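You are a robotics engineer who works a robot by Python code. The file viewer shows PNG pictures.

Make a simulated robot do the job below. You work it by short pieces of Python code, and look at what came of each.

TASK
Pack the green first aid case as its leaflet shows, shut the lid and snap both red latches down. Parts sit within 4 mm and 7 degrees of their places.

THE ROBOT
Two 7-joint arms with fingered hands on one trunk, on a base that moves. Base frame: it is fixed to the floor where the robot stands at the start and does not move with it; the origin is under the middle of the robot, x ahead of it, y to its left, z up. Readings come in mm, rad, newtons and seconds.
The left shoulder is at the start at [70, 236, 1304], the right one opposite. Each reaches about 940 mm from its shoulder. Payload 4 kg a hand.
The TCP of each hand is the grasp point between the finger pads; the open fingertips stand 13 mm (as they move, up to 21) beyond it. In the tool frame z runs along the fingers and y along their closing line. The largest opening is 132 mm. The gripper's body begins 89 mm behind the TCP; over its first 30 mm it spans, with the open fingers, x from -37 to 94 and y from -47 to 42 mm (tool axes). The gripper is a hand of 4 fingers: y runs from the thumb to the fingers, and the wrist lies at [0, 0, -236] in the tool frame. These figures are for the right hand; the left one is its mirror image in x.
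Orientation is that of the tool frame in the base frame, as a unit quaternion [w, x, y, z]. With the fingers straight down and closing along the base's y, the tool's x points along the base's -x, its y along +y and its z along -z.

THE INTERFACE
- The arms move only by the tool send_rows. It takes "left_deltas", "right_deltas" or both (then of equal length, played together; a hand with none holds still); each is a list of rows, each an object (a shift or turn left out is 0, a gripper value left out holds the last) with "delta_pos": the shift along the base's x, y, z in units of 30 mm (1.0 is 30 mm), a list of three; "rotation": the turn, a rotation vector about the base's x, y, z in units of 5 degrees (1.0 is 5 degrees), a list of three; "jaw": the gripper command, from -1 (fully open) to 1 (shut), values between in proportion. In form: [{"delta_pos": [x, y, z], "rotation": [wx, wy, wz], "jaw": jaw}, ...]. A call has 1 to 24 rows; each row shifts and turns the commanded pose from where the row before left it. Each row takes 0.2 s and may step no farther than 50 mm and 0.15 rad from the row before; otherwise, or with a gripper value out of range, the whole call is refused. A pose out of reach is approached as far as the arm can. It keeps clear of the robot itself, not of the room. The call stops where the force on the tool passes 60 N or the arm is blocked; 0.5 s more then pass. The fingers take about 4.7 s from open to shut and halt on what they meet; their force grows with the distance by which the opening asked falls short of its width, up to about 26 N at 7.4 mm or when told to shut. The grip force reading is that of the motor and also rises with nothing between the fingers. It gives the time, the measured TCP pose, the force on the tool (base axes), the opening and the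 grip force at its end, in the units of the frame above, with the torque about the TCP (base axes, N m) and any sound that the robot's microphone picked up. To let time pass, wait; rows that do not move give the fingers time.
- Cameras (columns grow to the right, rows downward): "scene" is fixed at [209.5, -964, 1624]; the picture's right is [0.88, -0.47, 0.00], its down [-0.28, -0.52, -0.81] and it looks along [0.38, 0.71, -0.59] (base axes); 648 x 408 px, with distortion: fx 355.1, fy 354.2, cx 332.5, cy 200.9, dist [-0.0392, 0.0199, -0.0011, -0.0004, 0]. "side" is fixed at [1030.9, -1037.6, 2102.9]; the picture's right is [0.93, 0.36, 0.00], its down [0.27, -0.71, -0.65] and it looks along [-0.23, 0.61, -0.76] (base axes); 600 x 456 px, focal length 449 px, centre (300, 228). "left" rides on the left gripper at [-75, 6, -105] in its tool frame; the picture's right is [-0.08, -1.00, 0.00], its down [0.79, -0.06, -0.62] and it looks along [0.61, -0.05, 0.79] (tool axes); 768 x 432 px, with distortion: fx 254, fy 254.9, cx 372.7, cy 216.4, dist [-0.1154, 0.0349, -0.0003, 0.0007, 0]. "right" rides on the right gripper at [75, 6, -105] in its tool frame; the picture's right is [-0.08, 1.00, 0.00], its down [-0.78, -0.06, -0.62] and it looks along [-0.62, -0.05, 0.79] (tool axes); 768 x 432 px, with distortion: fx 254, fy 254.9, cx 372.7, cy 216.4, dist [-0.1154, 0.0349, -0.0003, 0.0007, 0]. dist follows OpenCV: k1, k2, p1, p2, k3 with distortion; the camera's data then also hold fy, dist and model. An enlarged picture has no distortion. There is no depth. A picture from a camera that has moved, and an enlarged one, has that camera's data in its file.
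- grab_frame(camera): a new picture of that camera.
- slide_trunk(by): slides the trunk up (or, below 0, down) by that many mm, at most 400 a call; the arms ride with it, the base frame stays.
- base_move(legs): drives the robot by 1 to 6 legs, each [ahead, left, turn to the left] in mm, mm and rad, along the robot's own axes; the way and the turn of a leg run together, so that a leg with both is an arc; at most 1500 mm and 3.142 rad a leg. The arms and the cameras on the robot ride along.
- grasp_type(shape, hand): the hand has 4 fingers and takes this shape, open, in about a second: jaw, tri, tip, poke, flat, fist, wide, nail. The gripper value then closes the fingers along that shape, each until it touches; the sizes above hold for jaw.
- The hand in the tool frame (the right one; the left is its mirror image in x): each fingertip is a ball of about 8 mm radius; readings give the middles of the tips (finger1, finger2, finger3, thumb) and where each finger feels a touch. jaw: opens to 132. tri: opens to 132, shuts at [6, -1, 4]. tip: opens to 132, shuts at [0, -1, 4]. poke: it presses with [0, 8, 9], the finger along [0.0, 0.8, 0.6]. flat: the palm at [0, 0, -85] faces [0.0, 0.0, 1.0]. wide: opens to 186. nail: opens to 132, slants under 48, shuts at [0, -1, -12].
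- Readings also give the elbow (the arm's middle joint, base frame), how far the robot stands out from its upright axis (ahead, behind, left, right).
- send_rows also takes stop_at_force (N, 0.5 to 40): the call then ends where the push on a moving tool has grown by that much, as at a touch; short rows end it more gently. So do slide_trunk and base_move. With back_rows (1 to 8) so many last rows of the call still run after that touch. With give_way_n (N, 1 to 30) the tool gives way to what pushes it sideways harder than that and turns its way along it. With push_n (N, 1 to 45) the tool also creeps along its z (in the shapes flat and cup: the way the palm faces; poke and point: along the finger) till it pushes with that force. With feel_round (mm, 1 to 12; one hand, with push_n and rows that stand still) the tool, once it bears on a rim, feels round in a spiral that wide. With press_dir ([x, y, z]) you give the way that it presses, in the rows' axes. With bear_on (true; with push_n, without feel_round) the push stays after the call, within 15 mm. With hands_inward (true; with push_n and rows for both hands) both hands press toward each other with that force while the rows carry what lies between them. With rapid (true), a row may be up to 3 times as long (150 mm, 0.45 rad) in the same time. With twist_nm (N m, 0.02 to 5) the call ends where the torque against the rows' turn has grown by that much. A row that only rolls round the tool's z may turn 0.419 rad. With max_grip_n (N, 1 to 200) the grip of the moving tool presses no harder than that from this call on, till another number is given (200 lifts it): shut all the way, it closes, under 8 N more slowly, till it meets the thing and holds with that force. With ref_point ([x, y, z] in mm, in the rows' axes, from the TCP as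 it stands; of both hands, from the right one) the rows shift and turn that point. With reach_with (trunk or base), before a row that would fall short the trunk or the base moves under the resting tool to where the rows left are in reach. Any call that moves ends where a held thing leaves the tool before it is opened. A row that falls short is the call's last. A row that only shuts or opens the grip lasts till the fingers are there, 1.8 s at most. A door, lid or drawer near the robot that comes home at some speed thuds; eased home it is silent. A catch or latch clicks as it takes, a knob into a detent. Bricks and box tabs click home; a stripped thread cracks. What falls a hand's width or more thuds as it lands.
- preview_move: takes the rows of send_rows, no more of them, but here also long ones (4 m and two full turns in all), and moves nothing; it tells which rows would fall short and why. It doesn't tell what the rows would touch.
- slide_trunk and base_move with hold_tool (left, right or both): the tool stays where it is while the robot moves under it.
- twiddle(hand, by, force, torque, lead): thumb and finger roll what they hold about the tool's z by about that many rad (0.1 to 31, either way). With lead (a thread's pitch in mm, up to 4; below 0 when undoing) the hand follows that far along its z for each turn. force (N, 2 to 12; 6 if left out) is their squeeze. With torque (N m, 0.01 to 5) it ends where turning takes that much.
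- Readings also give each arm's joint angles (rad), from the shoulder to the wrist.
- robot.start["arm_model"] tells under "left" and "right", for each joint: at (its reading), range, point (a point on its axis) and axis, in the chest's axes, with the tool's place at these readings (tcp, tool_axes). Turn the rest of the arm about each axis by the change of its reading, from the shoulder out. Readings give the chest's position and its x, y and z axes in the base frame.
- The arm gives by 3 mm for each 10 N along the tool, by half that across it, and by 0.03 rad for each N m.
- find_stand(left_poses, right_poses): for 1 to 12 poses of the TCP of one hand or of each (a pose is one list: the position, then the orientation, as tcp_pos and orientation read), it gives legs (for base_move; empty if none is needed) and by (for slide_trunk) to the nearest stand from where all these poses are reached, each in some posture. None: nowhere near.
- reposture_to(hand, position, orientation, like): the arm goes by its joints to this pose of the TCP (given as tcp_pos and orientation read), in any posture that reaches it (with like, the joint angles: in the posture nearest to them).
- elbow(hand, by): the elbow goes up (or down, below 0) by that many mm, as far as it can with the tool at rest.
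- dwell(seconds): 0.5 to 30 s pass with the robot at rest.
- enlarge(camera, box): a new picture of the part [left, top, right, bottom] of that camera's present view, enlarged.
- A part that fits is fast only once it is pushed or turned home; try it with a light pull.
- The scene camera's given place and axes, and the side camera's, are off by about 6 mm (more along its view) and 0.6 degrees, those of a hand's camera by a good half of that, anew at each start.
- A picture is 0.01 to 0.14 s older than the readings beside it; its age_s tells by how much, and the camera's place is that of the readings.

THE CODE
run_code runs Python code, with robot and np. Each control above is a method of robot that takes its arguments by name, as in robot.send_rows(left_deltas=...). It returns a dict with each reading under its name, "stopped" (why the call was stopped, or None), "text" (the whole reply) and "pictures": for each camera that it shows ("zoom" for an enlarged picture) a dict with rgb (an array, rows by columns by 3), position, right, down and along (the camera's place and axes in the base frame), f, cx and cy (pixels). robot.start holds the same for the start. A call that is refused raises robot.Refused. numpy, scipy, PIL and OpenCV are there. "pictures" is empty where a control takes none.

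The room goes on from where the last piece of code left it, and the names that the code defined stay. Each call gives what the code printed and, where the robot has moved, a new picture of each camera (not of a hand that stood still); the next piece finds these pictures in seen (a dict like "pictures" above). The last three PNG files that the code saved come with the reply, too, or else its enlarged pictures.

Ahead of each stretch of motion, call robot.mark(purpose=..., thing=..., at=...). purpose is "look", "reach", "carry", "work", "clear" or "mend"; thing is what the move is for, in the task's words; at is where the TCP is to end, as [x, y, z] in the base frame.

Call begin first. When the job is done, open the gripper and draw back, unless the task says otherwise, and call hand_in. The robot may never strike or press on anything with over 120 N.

Request:
begin()

```text
The code runs in /workdir/runs/start0.
time: 0.0
left_tcp_pos: [436.0, 211.3, 1092.4]
left_orientation: [-0.001, -0.001, 1.0, 0.0]
left_force: [0.7, 0.7, -0.1]
left_moment: [0.01, 0.04, -0.01]
left_opening: 132.1
left_finger_force: 0.1
left_shape: jaw
left_fingertips: [[-22.2, 74.5, 5.4], [-0.3, 74.0, 5.5], [23.2, 74.7, 5.8], [0.6, -75.7, 3.9]]
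left_joint angles: [2.077, 0.812, -1.841, 2.171, -1.461, 0.339, -1.808]
left_elbow: [303.9, 465.4, 1423.6]
right_tcp_pos: [449.9, -178.8, 1151.1]
right_orientation: [-0.001, 0.0, 1.0, 0.001]
right_force: [0.4, 0.0, 0.2]
right_moment: [0.01, 0.02, 0.01]
right_opening: 132.0
right_finger_force: 0.0
right_shape: jaw
right_fingertips: [[23.5, 75.1, 4.5], [0.4, 73.5, 4.7], [-22.7, 74.0, 5.5], [-0.3, -74.9, 4.1]]
right_joint angles: [2.218, 0.688, -1.854, 2.072, -1.461, 0.496, 1.34]
right_elbow: [304.6, -433.7, 1472.2]
trunk travel left (down, up): [-783.0, 157.0]
robot x, y, heading: [3.8, 1.9, 0.0]
stands out: [537.0, 288.0, 541.0, 506.0]
chest position: [5.5, -0.0, 1303.3]
chest axes: [[1.0, 0.0, -0.0033], [0.0, 1.0, -0.0002], [0.0033, 0.0002, 1.0]]
at 0 s; pictures: scene, right, left, side
```

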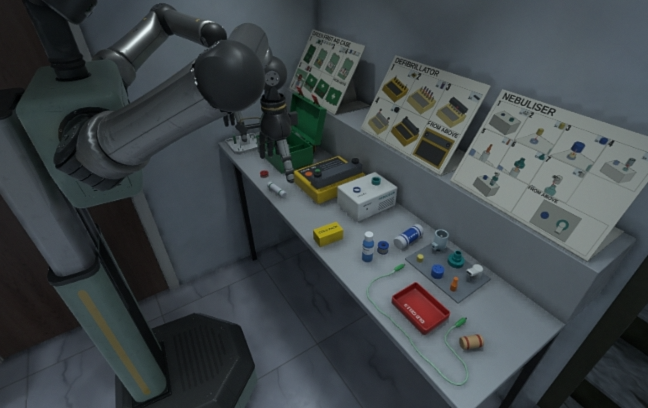

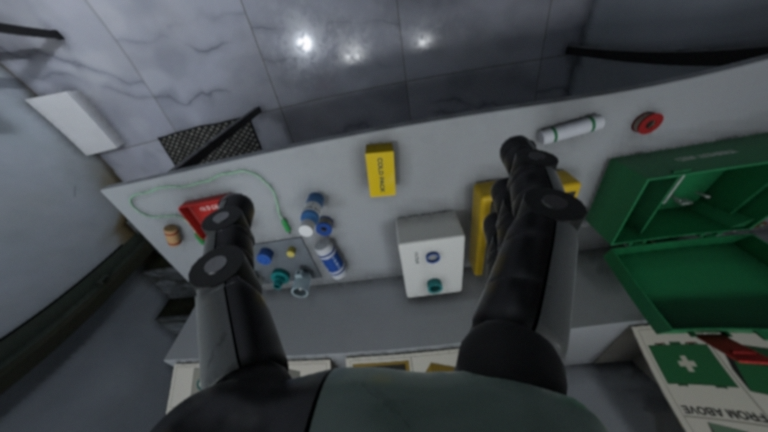

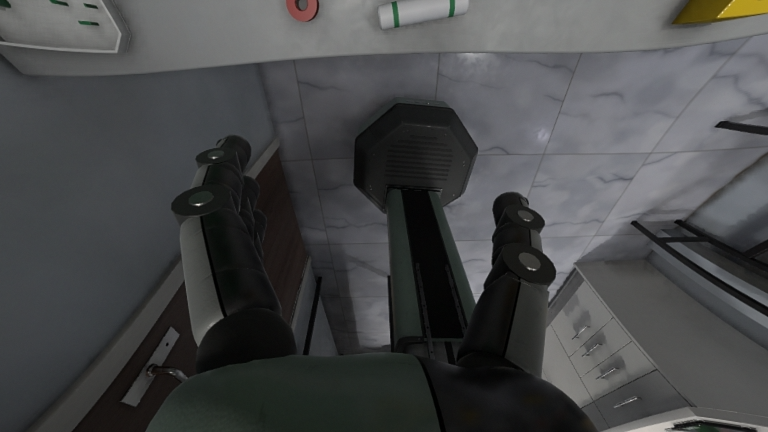

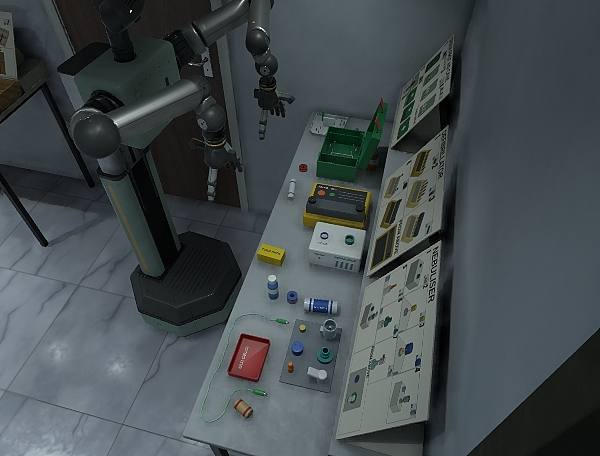

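```python
from PIL import Image
import json
print(robot.start.keys())
for k,v in robot.start['pictures'].items():
    print(k,{a:(b if a!='rgb' else b.shape) for a,b in v.items()})
print(robot.start['arm_model'])
r=robot.enlarge(camera='scene',box=[285,22,375,122]); Image.fromarray(r['pictures']['zoom']['rgb']).save('a.png')
r=robot.enlarge(camera='side',box=[290,85,400,195]); Image.fromarray(r['pictures']['zoom']['rgb']).save('b.png')
r=robot.enlarge(camera='side',box=[370,25,480,160]); Image.fromarray(r['pictures']['zoom']['rgb']).save('c.png')
print({a:(b if a!='rgb' else b.shape) for a,b in r['pictures']['zoom'].items()})
```

```text
dict_keys(['stopped', 'text', 'time', 'left_tcp_pos', 'left_orientation', 'left_force', 'left_moment', 'left_opening', 'left_finger_force', 'left_shape', 'left_fingertips', 'left_joint angles', 'left_elbow', 'right_tcp_pos', 'right_orientation', 'right_force', 'right_moment', 'right_opening', 'right_finger_force', 'right_shape', 'right_fingertips', 'right_joint angles', 'right_elbow', 'trunk travel left (down, up)', 'robot x, y, heading', 'stands out', 'chest position', 'chest axes', 'pictures', 'arm_model'])
scene {'position': array([ 209.5, -964. , 1624. ]), 'right': array([ 0.8836, -0.4683,  0.    ]), 'down': array([-0.2768, -0.5222, -0.8067]), 'along': array([ 0.3778,  0.7127, -0.591 ]), 'f': 355.1, 'cx': 332.5, 'cy': 200.9, 'fy': 354.2, 'dist': array([-0.0392,  0.0199, -0.0011, -0.0004,  0.    ]), 'model': 'radial', 'age_s': 0.057, 'rgb': (408, 648, 3)}
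right {'position': array([ 375. , -173.3, 1255.7]), 'right': array([7.76e-02, 9.97e-01, 4.00e-04]), 'down': array([ 0.7834, -0.0612,  0.6184]), 'along': array([ 0.6167, -0.0476, -0.7858]), 'f': 254.0, 'cx': 372.7, 'cy': 216.4, 'fy': 254.9, 'dist': array([-0.1154,  0.0349, -0.0003,  0.0007,  0.    ]), 'model': 'radial', 'age_s': 0.03, 'rgb': (432, 768, 3)}
left {'position': array([ 511.7,  216. , 1197.8]), 'right': array([ 7.800e-02, -9.969e-01, -2.000e-04]), 'down': array([-0.7841, -0.0616,  0.6177]), 'along': array([-0.6158, -0.048 , -0.7865]), 'f': 254.0, 'cx': 372.7, 'cy': 216.4, 'fy': 254.9, 'dist': array([-0.1154,  0.0349, -0.0003,  0.0007,  0.    ]), 'model': 'radial', 'age_s': 0.015, 'rgb': (432, 768, 3)}
side {'position': array([ 1030.9, -1037.6,  2102.9]), 'right': array([0.9338, 0.3577, 0.    ]), 'down': array([ 0.2716, -0.709 , -0.6508]), 'along': array([-0.2328,  0.6078, -0.7592]), 'f': 449.4, 'cx': 300.0, 'cy': 228.0, 'age_s': 0.104, 'rgb': (456, 600, 3)}
{'left': {'at': [2.07642, 0.81071, -1.84185, 2.17084, -1.46084, 0.33894, -1.80851], 'range': [[-1.15192, 2.96706], [-0.40143, 2.56563], [-2.56563, 2.56563], [0.03491, 2.51327], [-1.46608, 1.46608], [-2.00713, 2.00713], [-3.00197, 3.00197]], 'point': [[65.7, 162.0, 0.5], [65.7, 235.3, 0.5], [128.4, 310.8, 35.5], [297.9, 466.2, 120.5], [402.6, 205.0, 102.6], [428.3, 211.2, 28.7], [428.6, 211.2, -26.3]], 'axis': [[0.0, -1.0, -0.0002], [-0.4873, -0.0002, 0.8732], [-0.6016, -0.7247, -0.3359], [0.3, 0.1846, -0.9359], [-0.9146, -0.2232, -0.3372], [-0.2366, 0.9716, -0.0015], [-0.0052, 0.0002, 1.0]], 'slides': [False, False, False, False, False, False, False], 'tcp': [429.6, 211.1, -207.6], 'tool_axes': [[-1.0, -0.0011, -0.0052], [-0.0011, 1.0, -0.0002], [0.0052, -0.0002, -1.0]]}, 'right': {'at': [2.21762, 0.68766,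 -1.85337, 2.07101, -1.46049, 0.4962, 1.34024], 'range': [[-1.15192, 2.96706], [-0.40143, 2.56563], [-2.56563, 2.56563], [0.03491, 2.51327], [-1.46608, 1.46608], [-2.00713, 2.00713], [-3.00197, 3.00197]], 'point': [[65.7, -162.5, 0.5], [65.7, -235.8, 0.5], [129.8, -301.9, 49.2], [299.9, -433.0, 167.5], [404.8, -171.5, 155.9], [441.6, -180.1, 87.1], [441.9, -180.1, 32.1]], 'axis': [[0.0, -1.0, -0.0002], [0.6052, 0.0002, -0.7961], [0.6152, -0.6348, 0.4676], [-0.4404, 0.2153, 0.8716], [0.8534, -0.2012, 0.4809], [0.2287, 0.9735, 0.0013], [0.0057, 0.0001, -1.0]], 'slides': [False, False, False, False, False, False, False], 'tcp': [442.9, -180.1, -149.2], 'tool_axes': [[-1.0, 0.0002, -0.0057], [0.0002, 1.0, 0.0001], [0.0057, 0.0001, -1.0]]}}
{'position': array([ 1030.9, -1037.6,  2102.9]), 'right': array([0.9338, 0.3577, 0.    ]), 'down': array([ 0.2716, -0.709 , -0.6508]), 'along': array([-0.2328,  0.6078, -0.7592]), 'f': 1518.1, 'cx': -122.2, 'cy': 685.7, 'age_s': 0.104, 'rgb': (456, 600, 3)}
at 0 s; pictures: a.png, b.png, c.png
```

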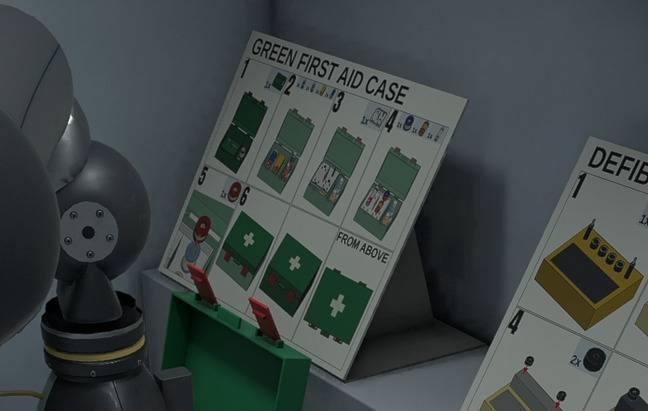

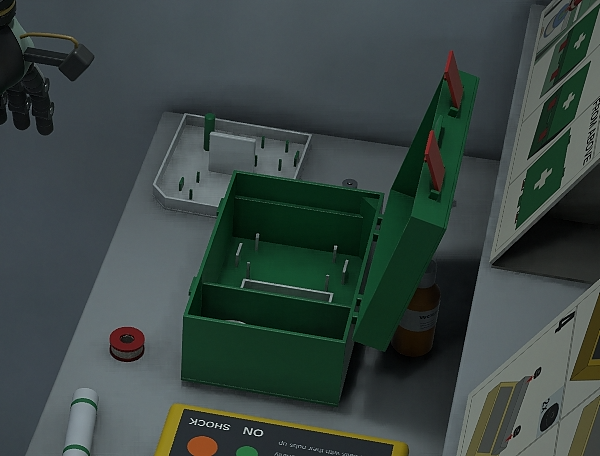

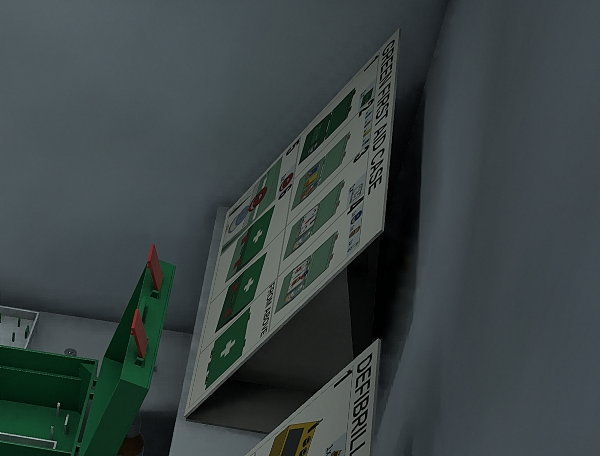

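```python
import cv2
def zoom(cam,box,name=None,scale=1,gamma=1.0):
    r=robot.enlarge(camera=cam,box=[int(b) for b in box]); p=r['pictures']['zoom']
    if name:
        im=p['rgb']
        if gamma!=1: im=(255*(im/255.)**gamma).astype(np.uint8)
        if scale!=1: im=cv2.resize(im,None,fx=scale,fy=scale,interpolation=cv2.INTER_CUBIC)
        Image.fromarray(im).save(name)
    return p
p=zoom('scene',[304,35,364,80],'a.png',2,0.7); print(p['f'])
p=zoom('side',[300,105,390,180],'b.png',2,0.7); print(p['f'])
p=zoom('right',[570,100,768,432],'c.png',2,0.7); print(p['f'])
```

```text
3187.5
2732.6
302.9
at 0 s; pictures: a.png, b.png, c.png
```

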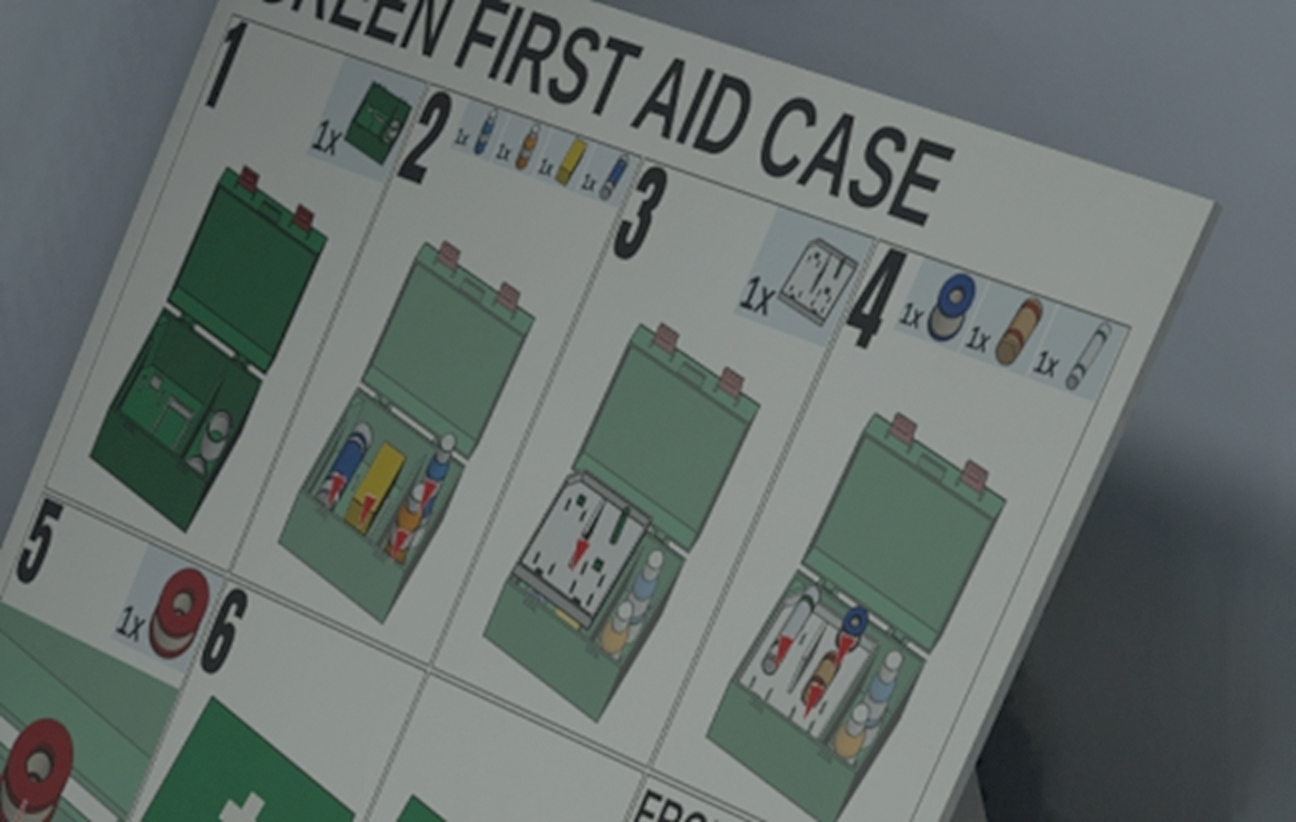

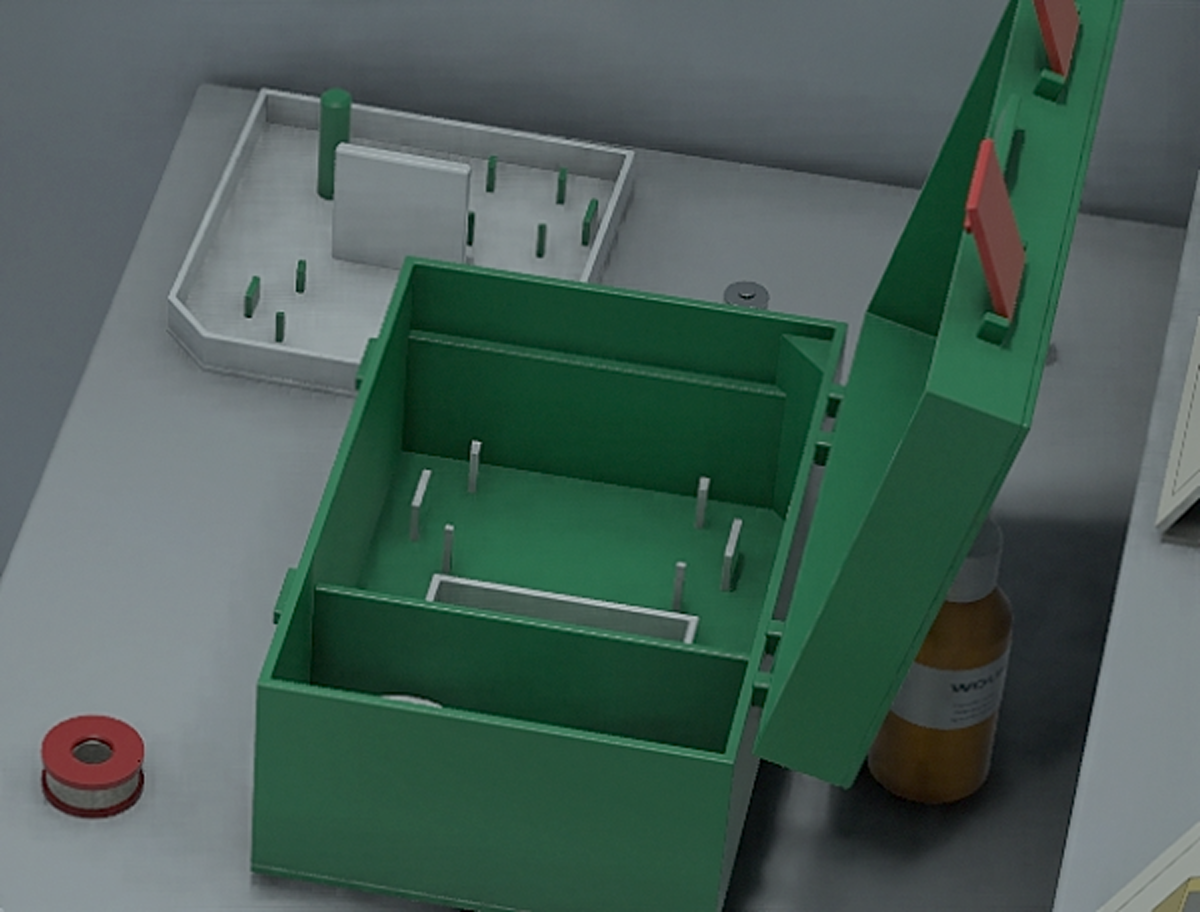

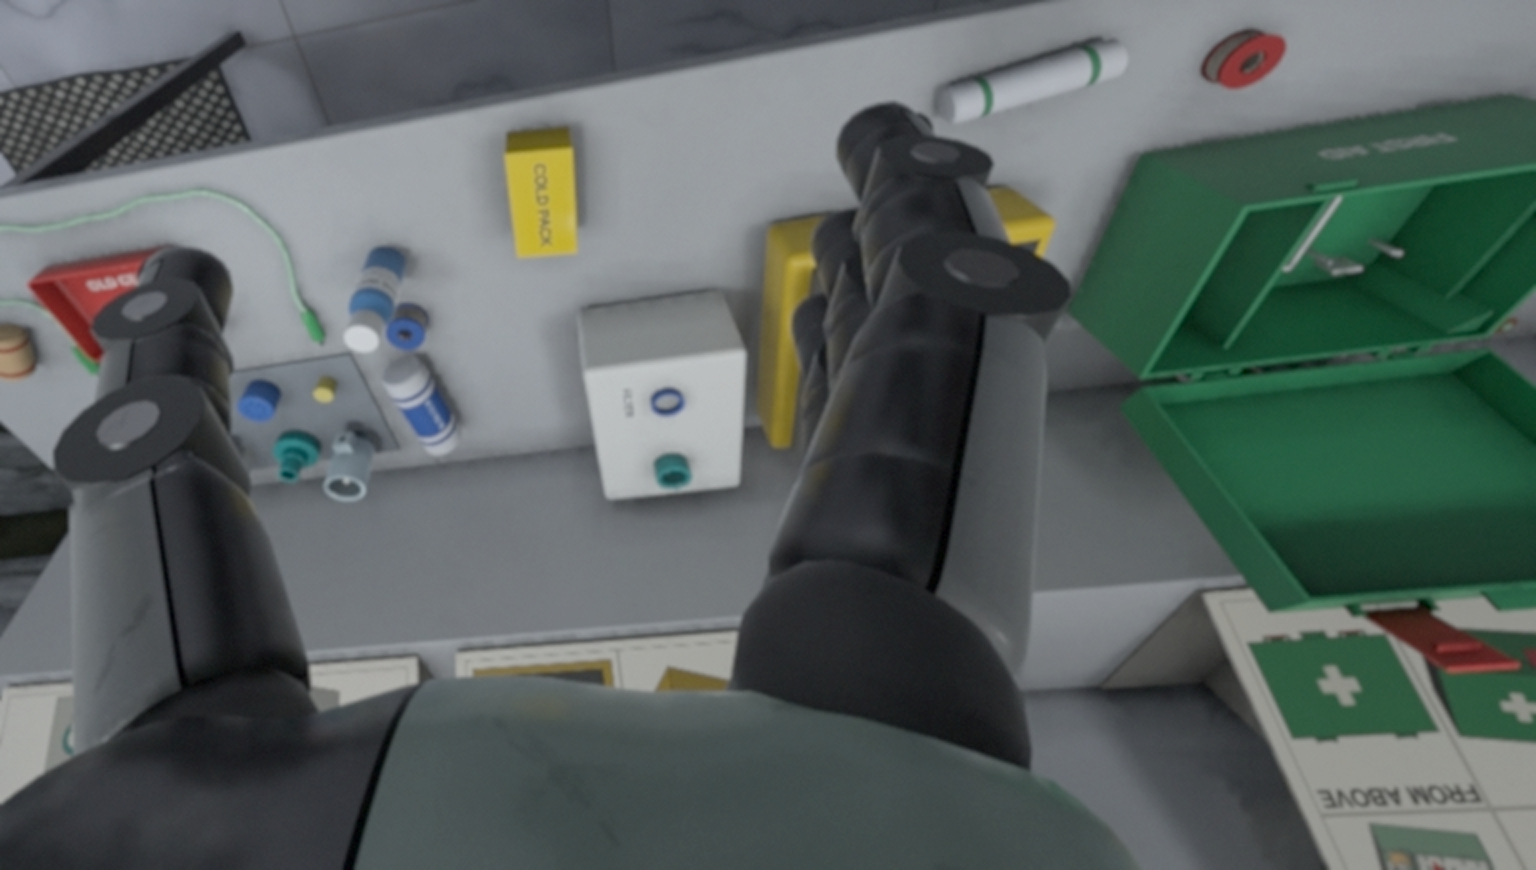

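```python
p=zoom('scene',[316,39,340,71],'a.png',2,0.7); print(p['f'])
p=zoom('scene',[326,43,358,77],'b.png',2,0.7); print(p['f'])
p=zoom('scene',[290,60,335,105],'c.png',2,0.7); print(p['f'])
```

```text
4487.2
4223.9
3193.3
at 0 s; pictures: a.png, b.png, c.png
```

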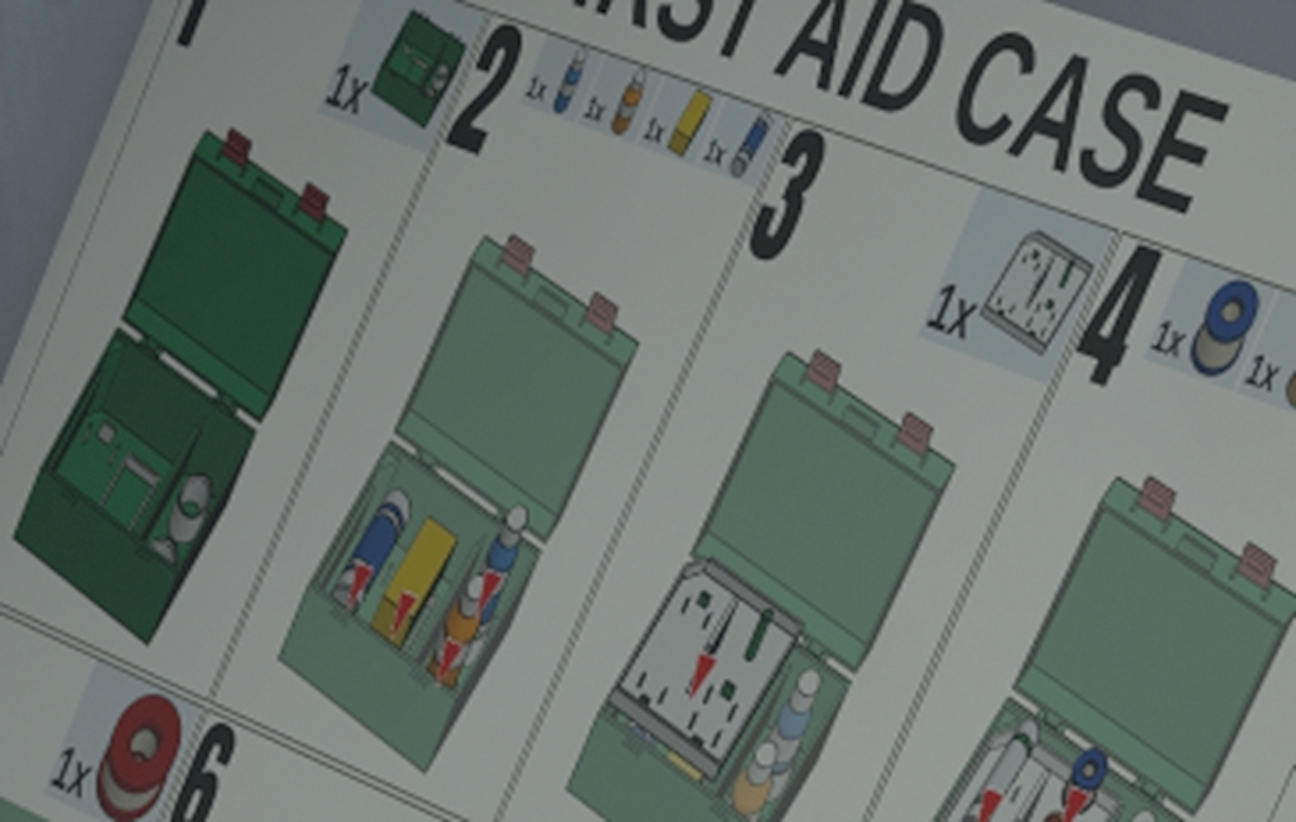

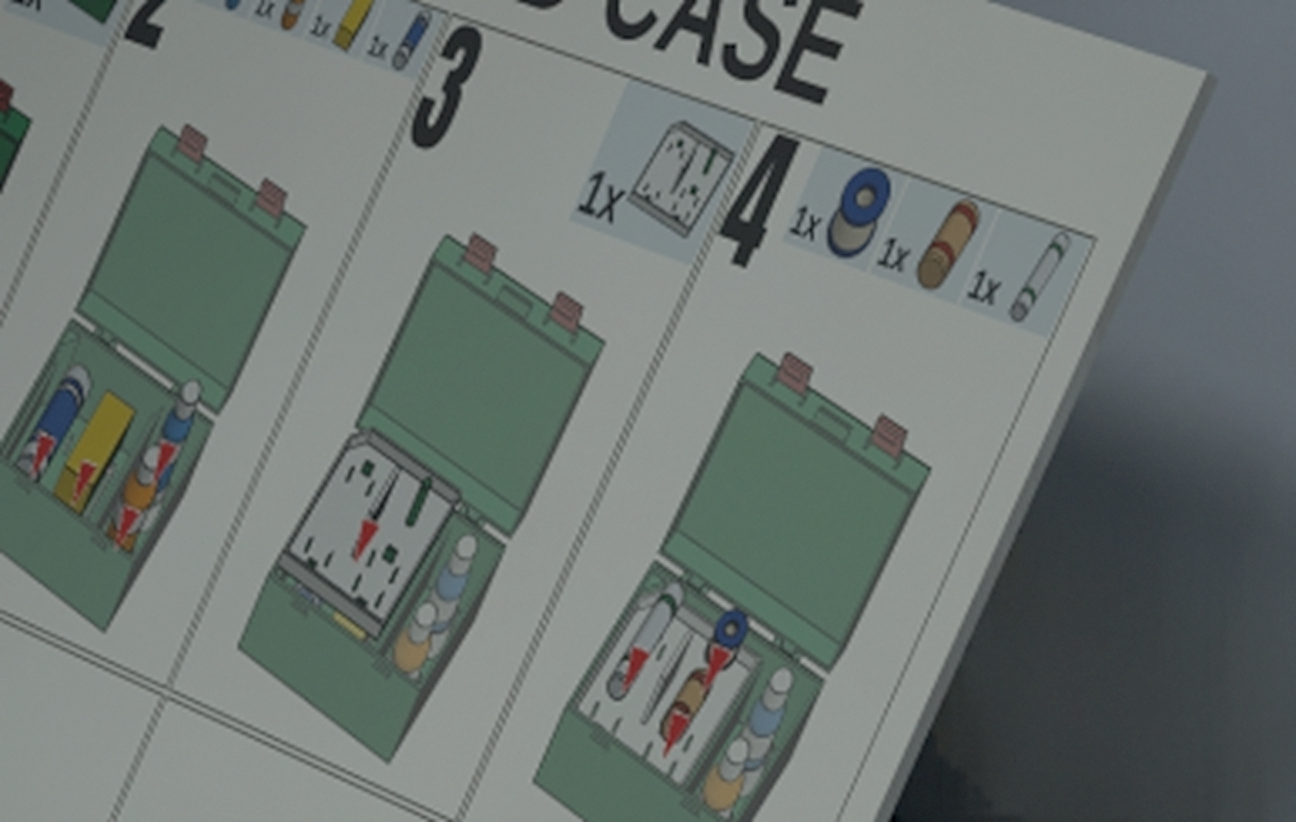

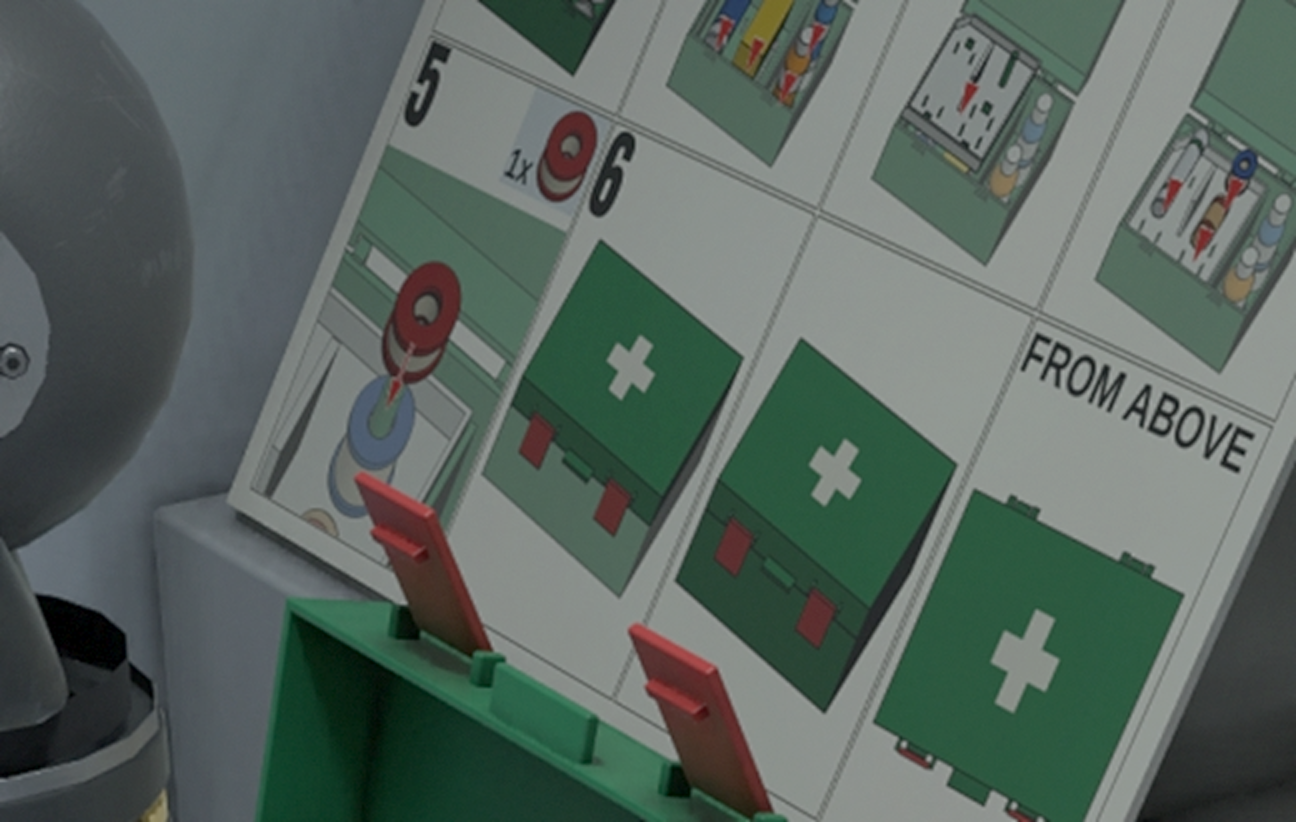

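```python
p=zoom('side',[240,230,350,325],'a.png',2,0.7); print(p['f'])
p=zoom('side',[190,310,350,440],'b.png',2,0.7); print(p['f'])
p=zoom('scene',[210,105,330,205],'c.png',2,0.7); print(p['f'])
```

```text
2157.3
1576.5
1446.9
at 0 s; pictures: a.png, b.png, c.png
```

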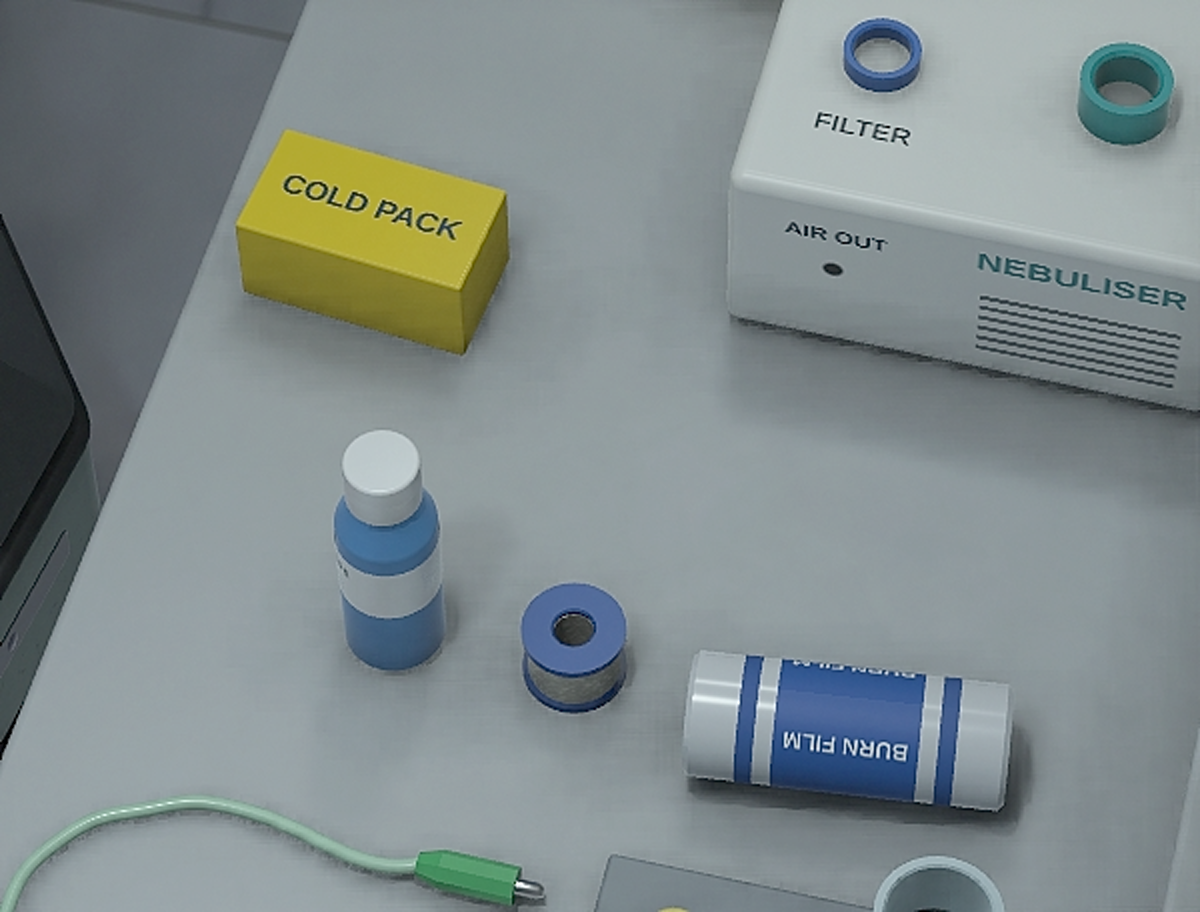

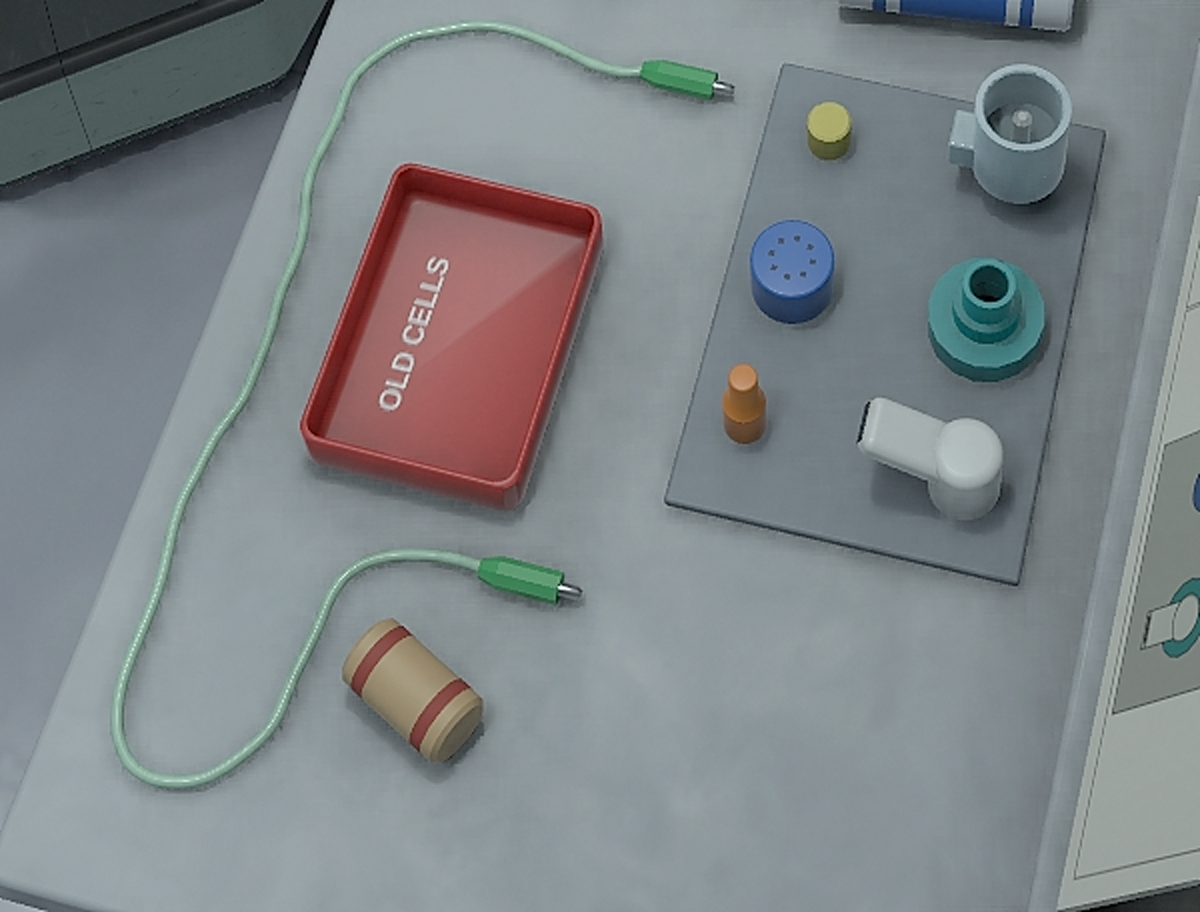

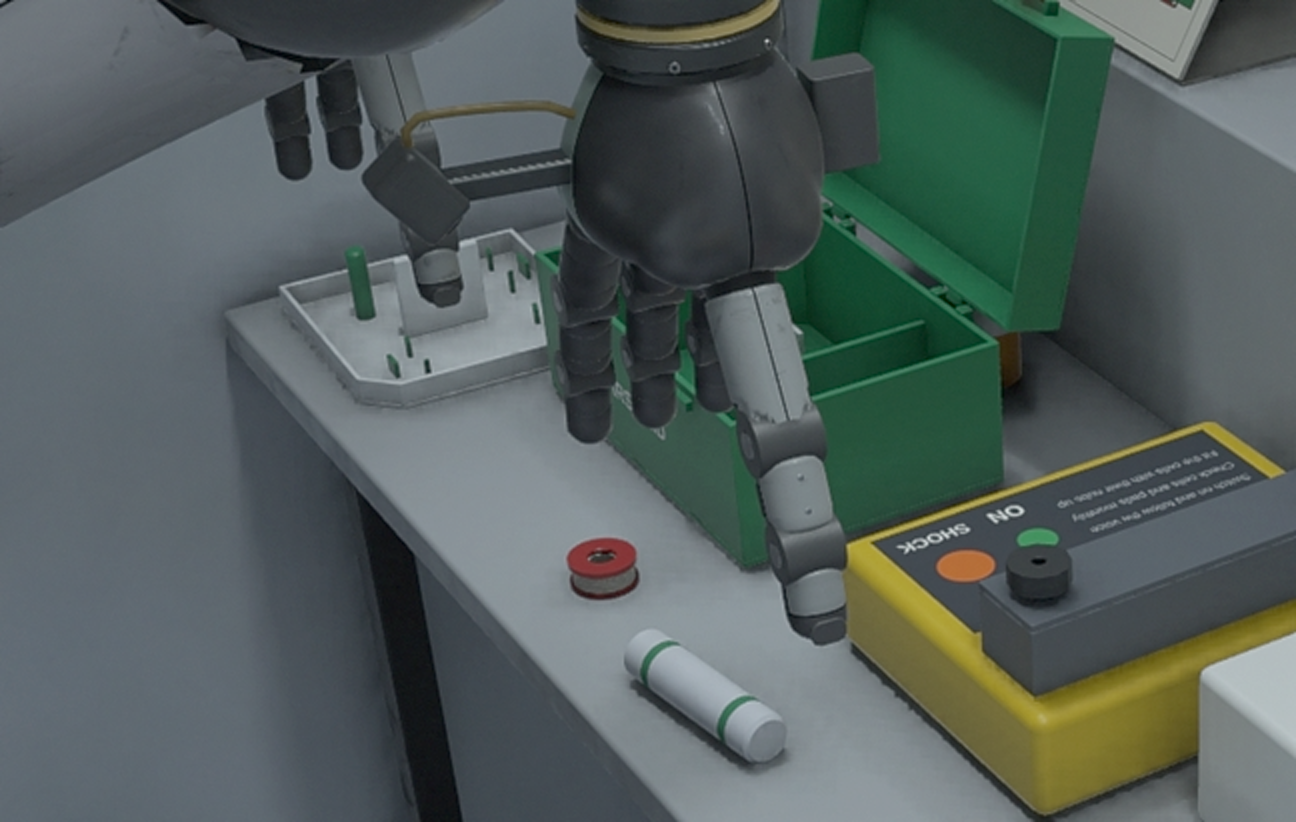

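```python
from scipy.spatial.transform import Rotation as Rot
from scipy.optimize import least_squares
np.set_printoptions(precision=2,suppress=True,linewidth=160)
P={}
def Z(key,cam,box,name=None,gamma=0.7,n=1):
    p=zoom(cam,box)
    if n>1:
        acc=p['rgb'].astype(float)
        for i in range(n-1): acc+=zoom(cam,box)['rgb']
        p=dict(p); p['rgb']=(acc/n).astype(np.uint8)
    p=dict(p); p['cam']=cam; p['s']=2; P[key]=p
    if name: show(key,name,gamma=gamma)
    return p
CORR={}  # cam -> (dpos, drotvec) in camera axes
def camRT(p):
    R=np.array([p['right'],p['down'],p['along']],float).T
    U,_,Vt=np.linalg.svd(R); R=U@Vt
    t=np.array(p['position'],float)
    c=CORR.get(p.get('cam'))
    if c is not None:
        t=t+R@c[:3]; R=R@Rot.from_rotvec(c[3:]).as_matrix()
    return R,t
def Kof(p):
    return np.array([[p['f'],0,p['cx']],[0,p.get('fy',p['f']),p['cy']],[0,0,1.]]), np.array(p['dist'],float) if p.get('dist') is not None else np.zeros(5)
def proj(k,X):
    p=P[k] if isinstance(k,str) else k
    R,t=camRT(p); K,d=Kof(p); X=np.atleast_2d(np.array(X,float))
    Xc=(X-t)@R
    uv,_=cv2.projectPoints(Xc,np.zeros(3),np.zeros(3),K,d)
    return uv[:,0]*p.get('s',1)
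def ray(k,uv):
    p=P[k] if isinstance(k,str) else k
    R,t=camRT(p); K,d=Kof(p)
    u=np.array(uv,float)/p.get('s',1)
    x=cv2.undistortPointsIter(u.reshape(1,1,2),K,d,None,None,(3,100,1e-9))[0,0]
    v=R@np.array([x[0],x[1],1]); return t,v/np.linalg.norm(v)
def onz(k,uv,z):
    t,v=ray(k,uv); return t+v*(z-t[2])/v[2]
def tri(*obs):
    A=np.zeros((3,3));b=np.zeros(3);rs=[ray(k,uv) for k,uv in obs]
    for t,v in rs:
        M=np.eye(3)-np.outer(v,v);A+=M;b+=M@t
    X=np.linalg.solve(A,b)
    return X,[round(float(np.linalg.norm(np.cross(X-t,v))),1) for t,v in rs]
def show(k,name,lines=(),pts=(),gamma=0.7):
    p=P[k]; im=(255*(p['rgb']/255.)**gamma).astype(np.uint8); s=p.get('s',1)
    im=cv2.resize(im,None,fx=s,fy=s,interpolation=cv2.INTER_CUBIC)
    for L in lines:
        uv=proj(k,L)-0.5; cv2.polylines(im,[np.round(uv*16).astype(np.int32)],False,(255,0,255),1,cv2.LINE_AA,4)
    for X in pts:
        u=proj(k,X)[0]; cv2.drawMarker(im,(int(u[0]),int(u[1])),(255,255,0),cv2.MARKER_CROSS,12,1)
    Image.fromarray(im).save(name)
Z('sd1','side',[240,230,350,325]); Z('sd2','side',[190,310,350,440]); Z('sc1','scene',[210,105,330,205]); Z('sd3','side',[300,105,390,180])
Z('sc2','scene',[305,195,430,275],'a.png')
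Z('r1','right',[290,135,470,290],'b.png')
Z('sc3','scene',[380,260,510,370],'c.png')
```

```text
at 0 s; pictures: a.png, b.png, c.png
```

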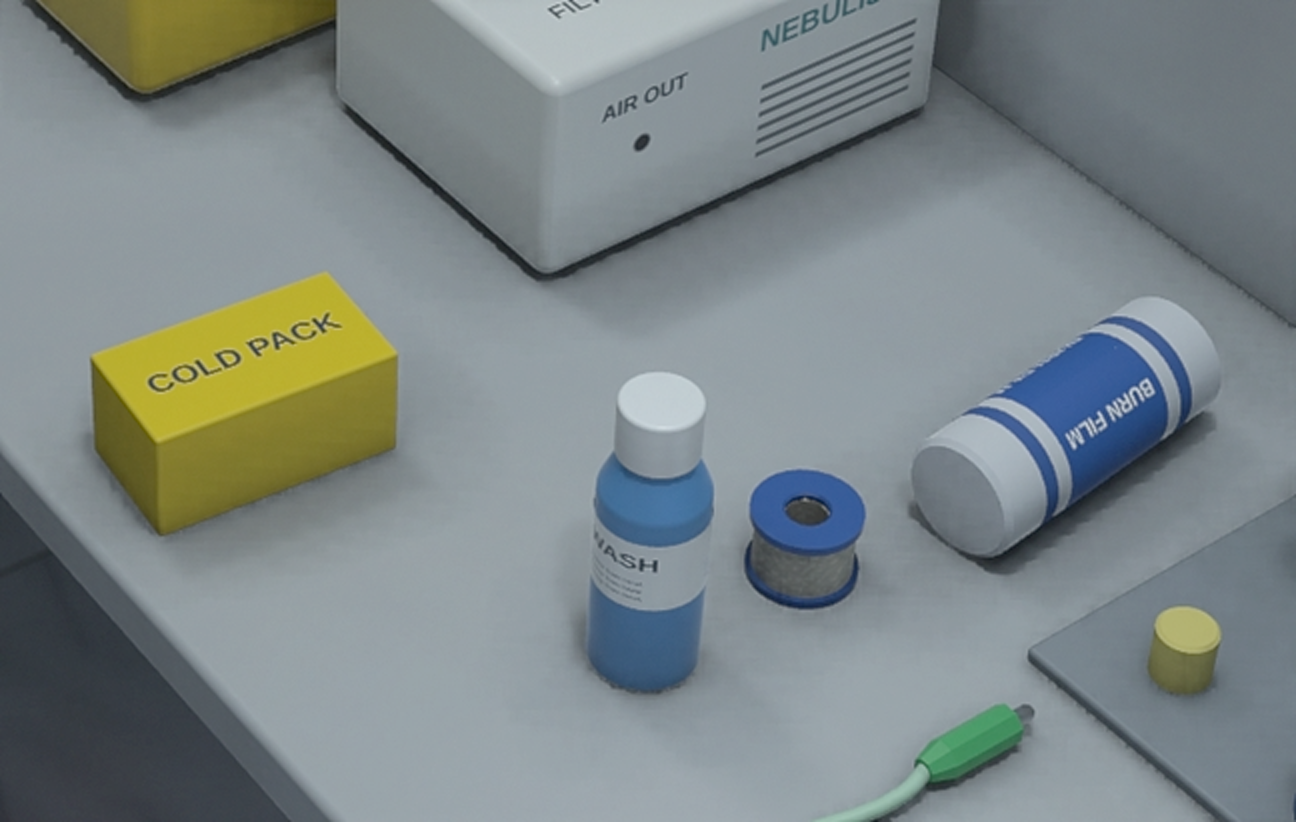

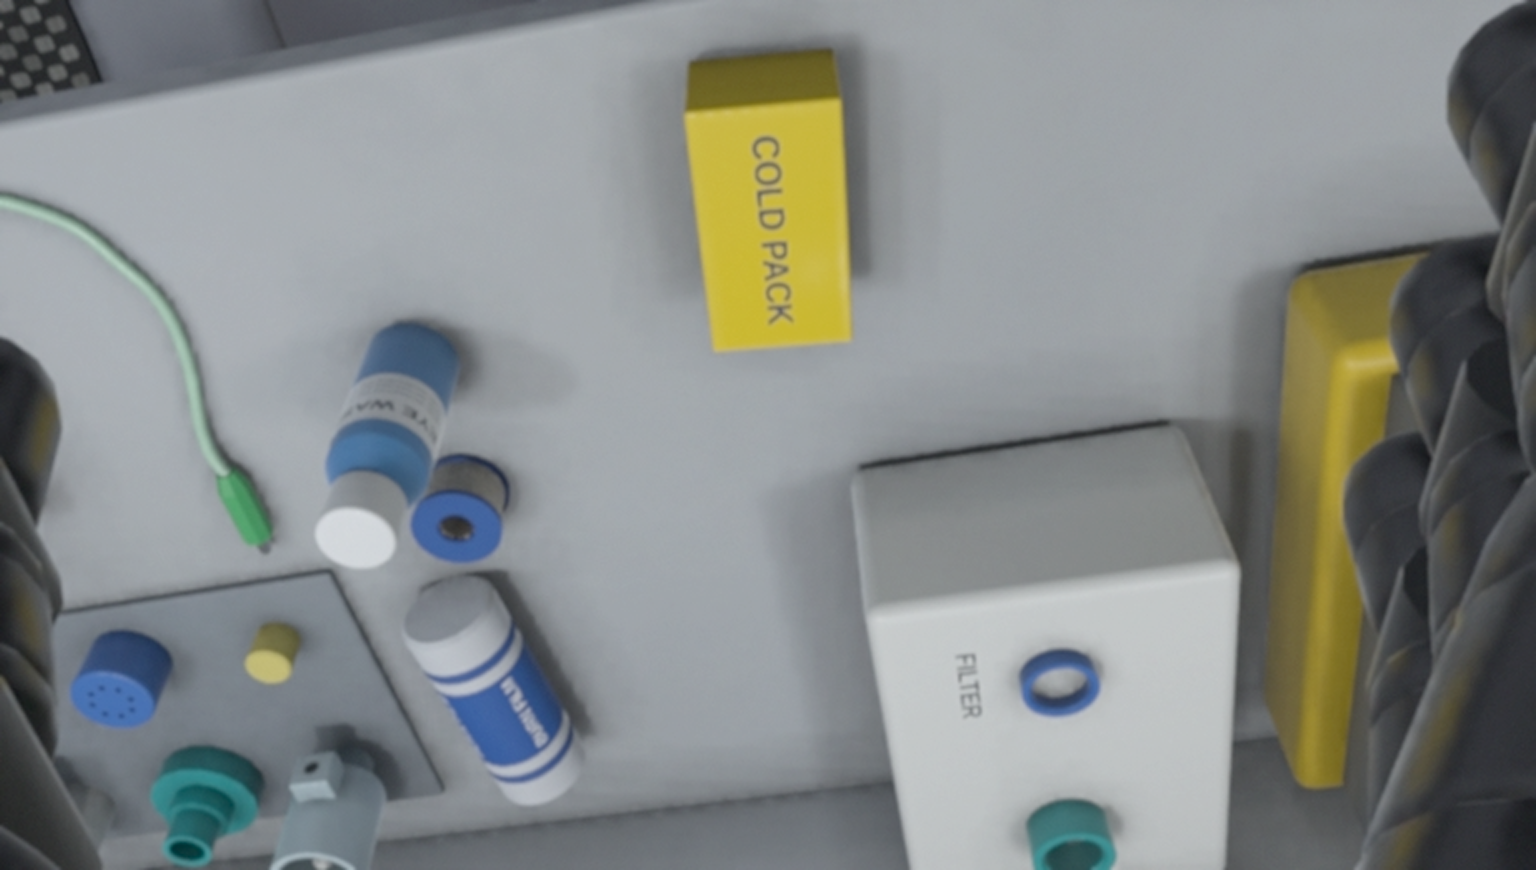

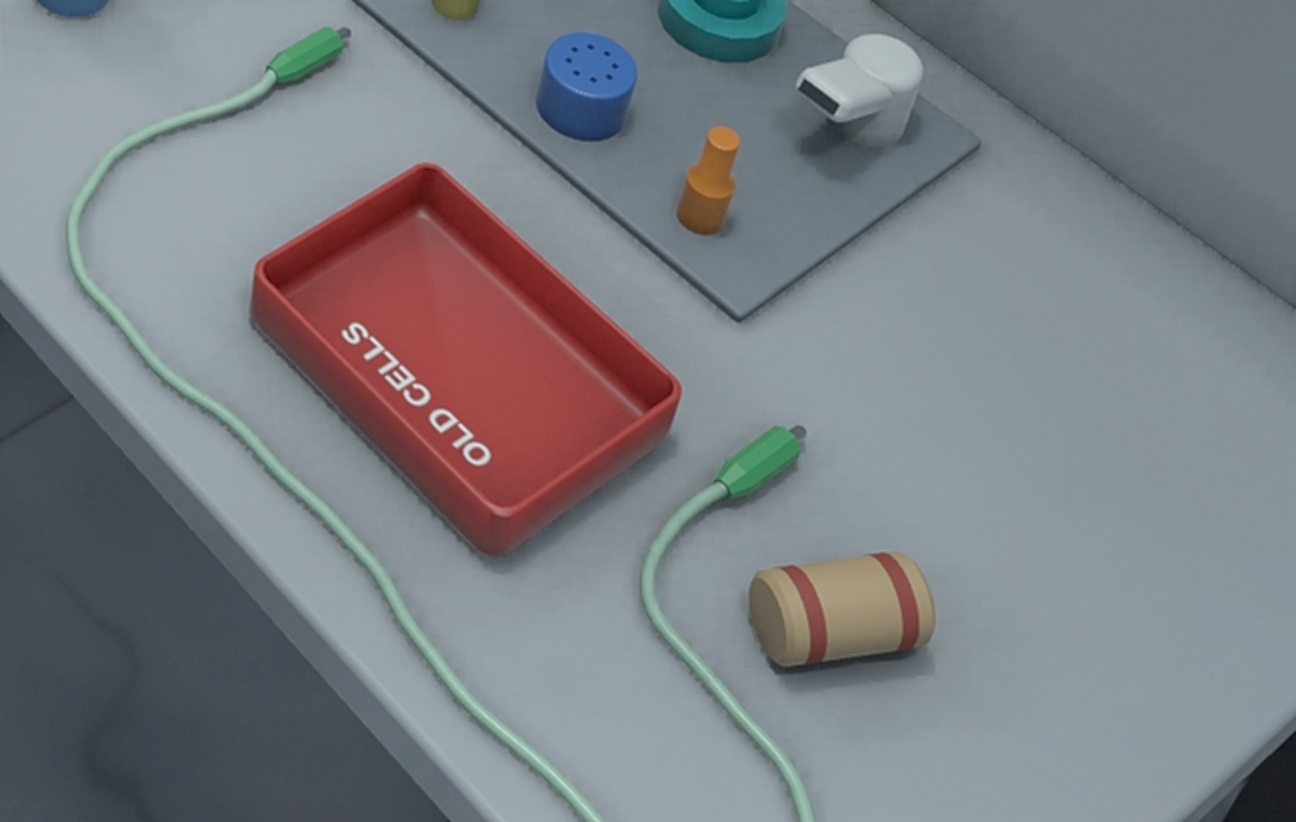

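```python
Z('r2','right',[530,100,768,260],'a.png')
Z('l1','left',[270,0,490,70],'b.png')
Z('l2','left',[0,0,150,85],'c.png')
```

```text
at 0 s; pictures: a.png, b.png, c.png
```

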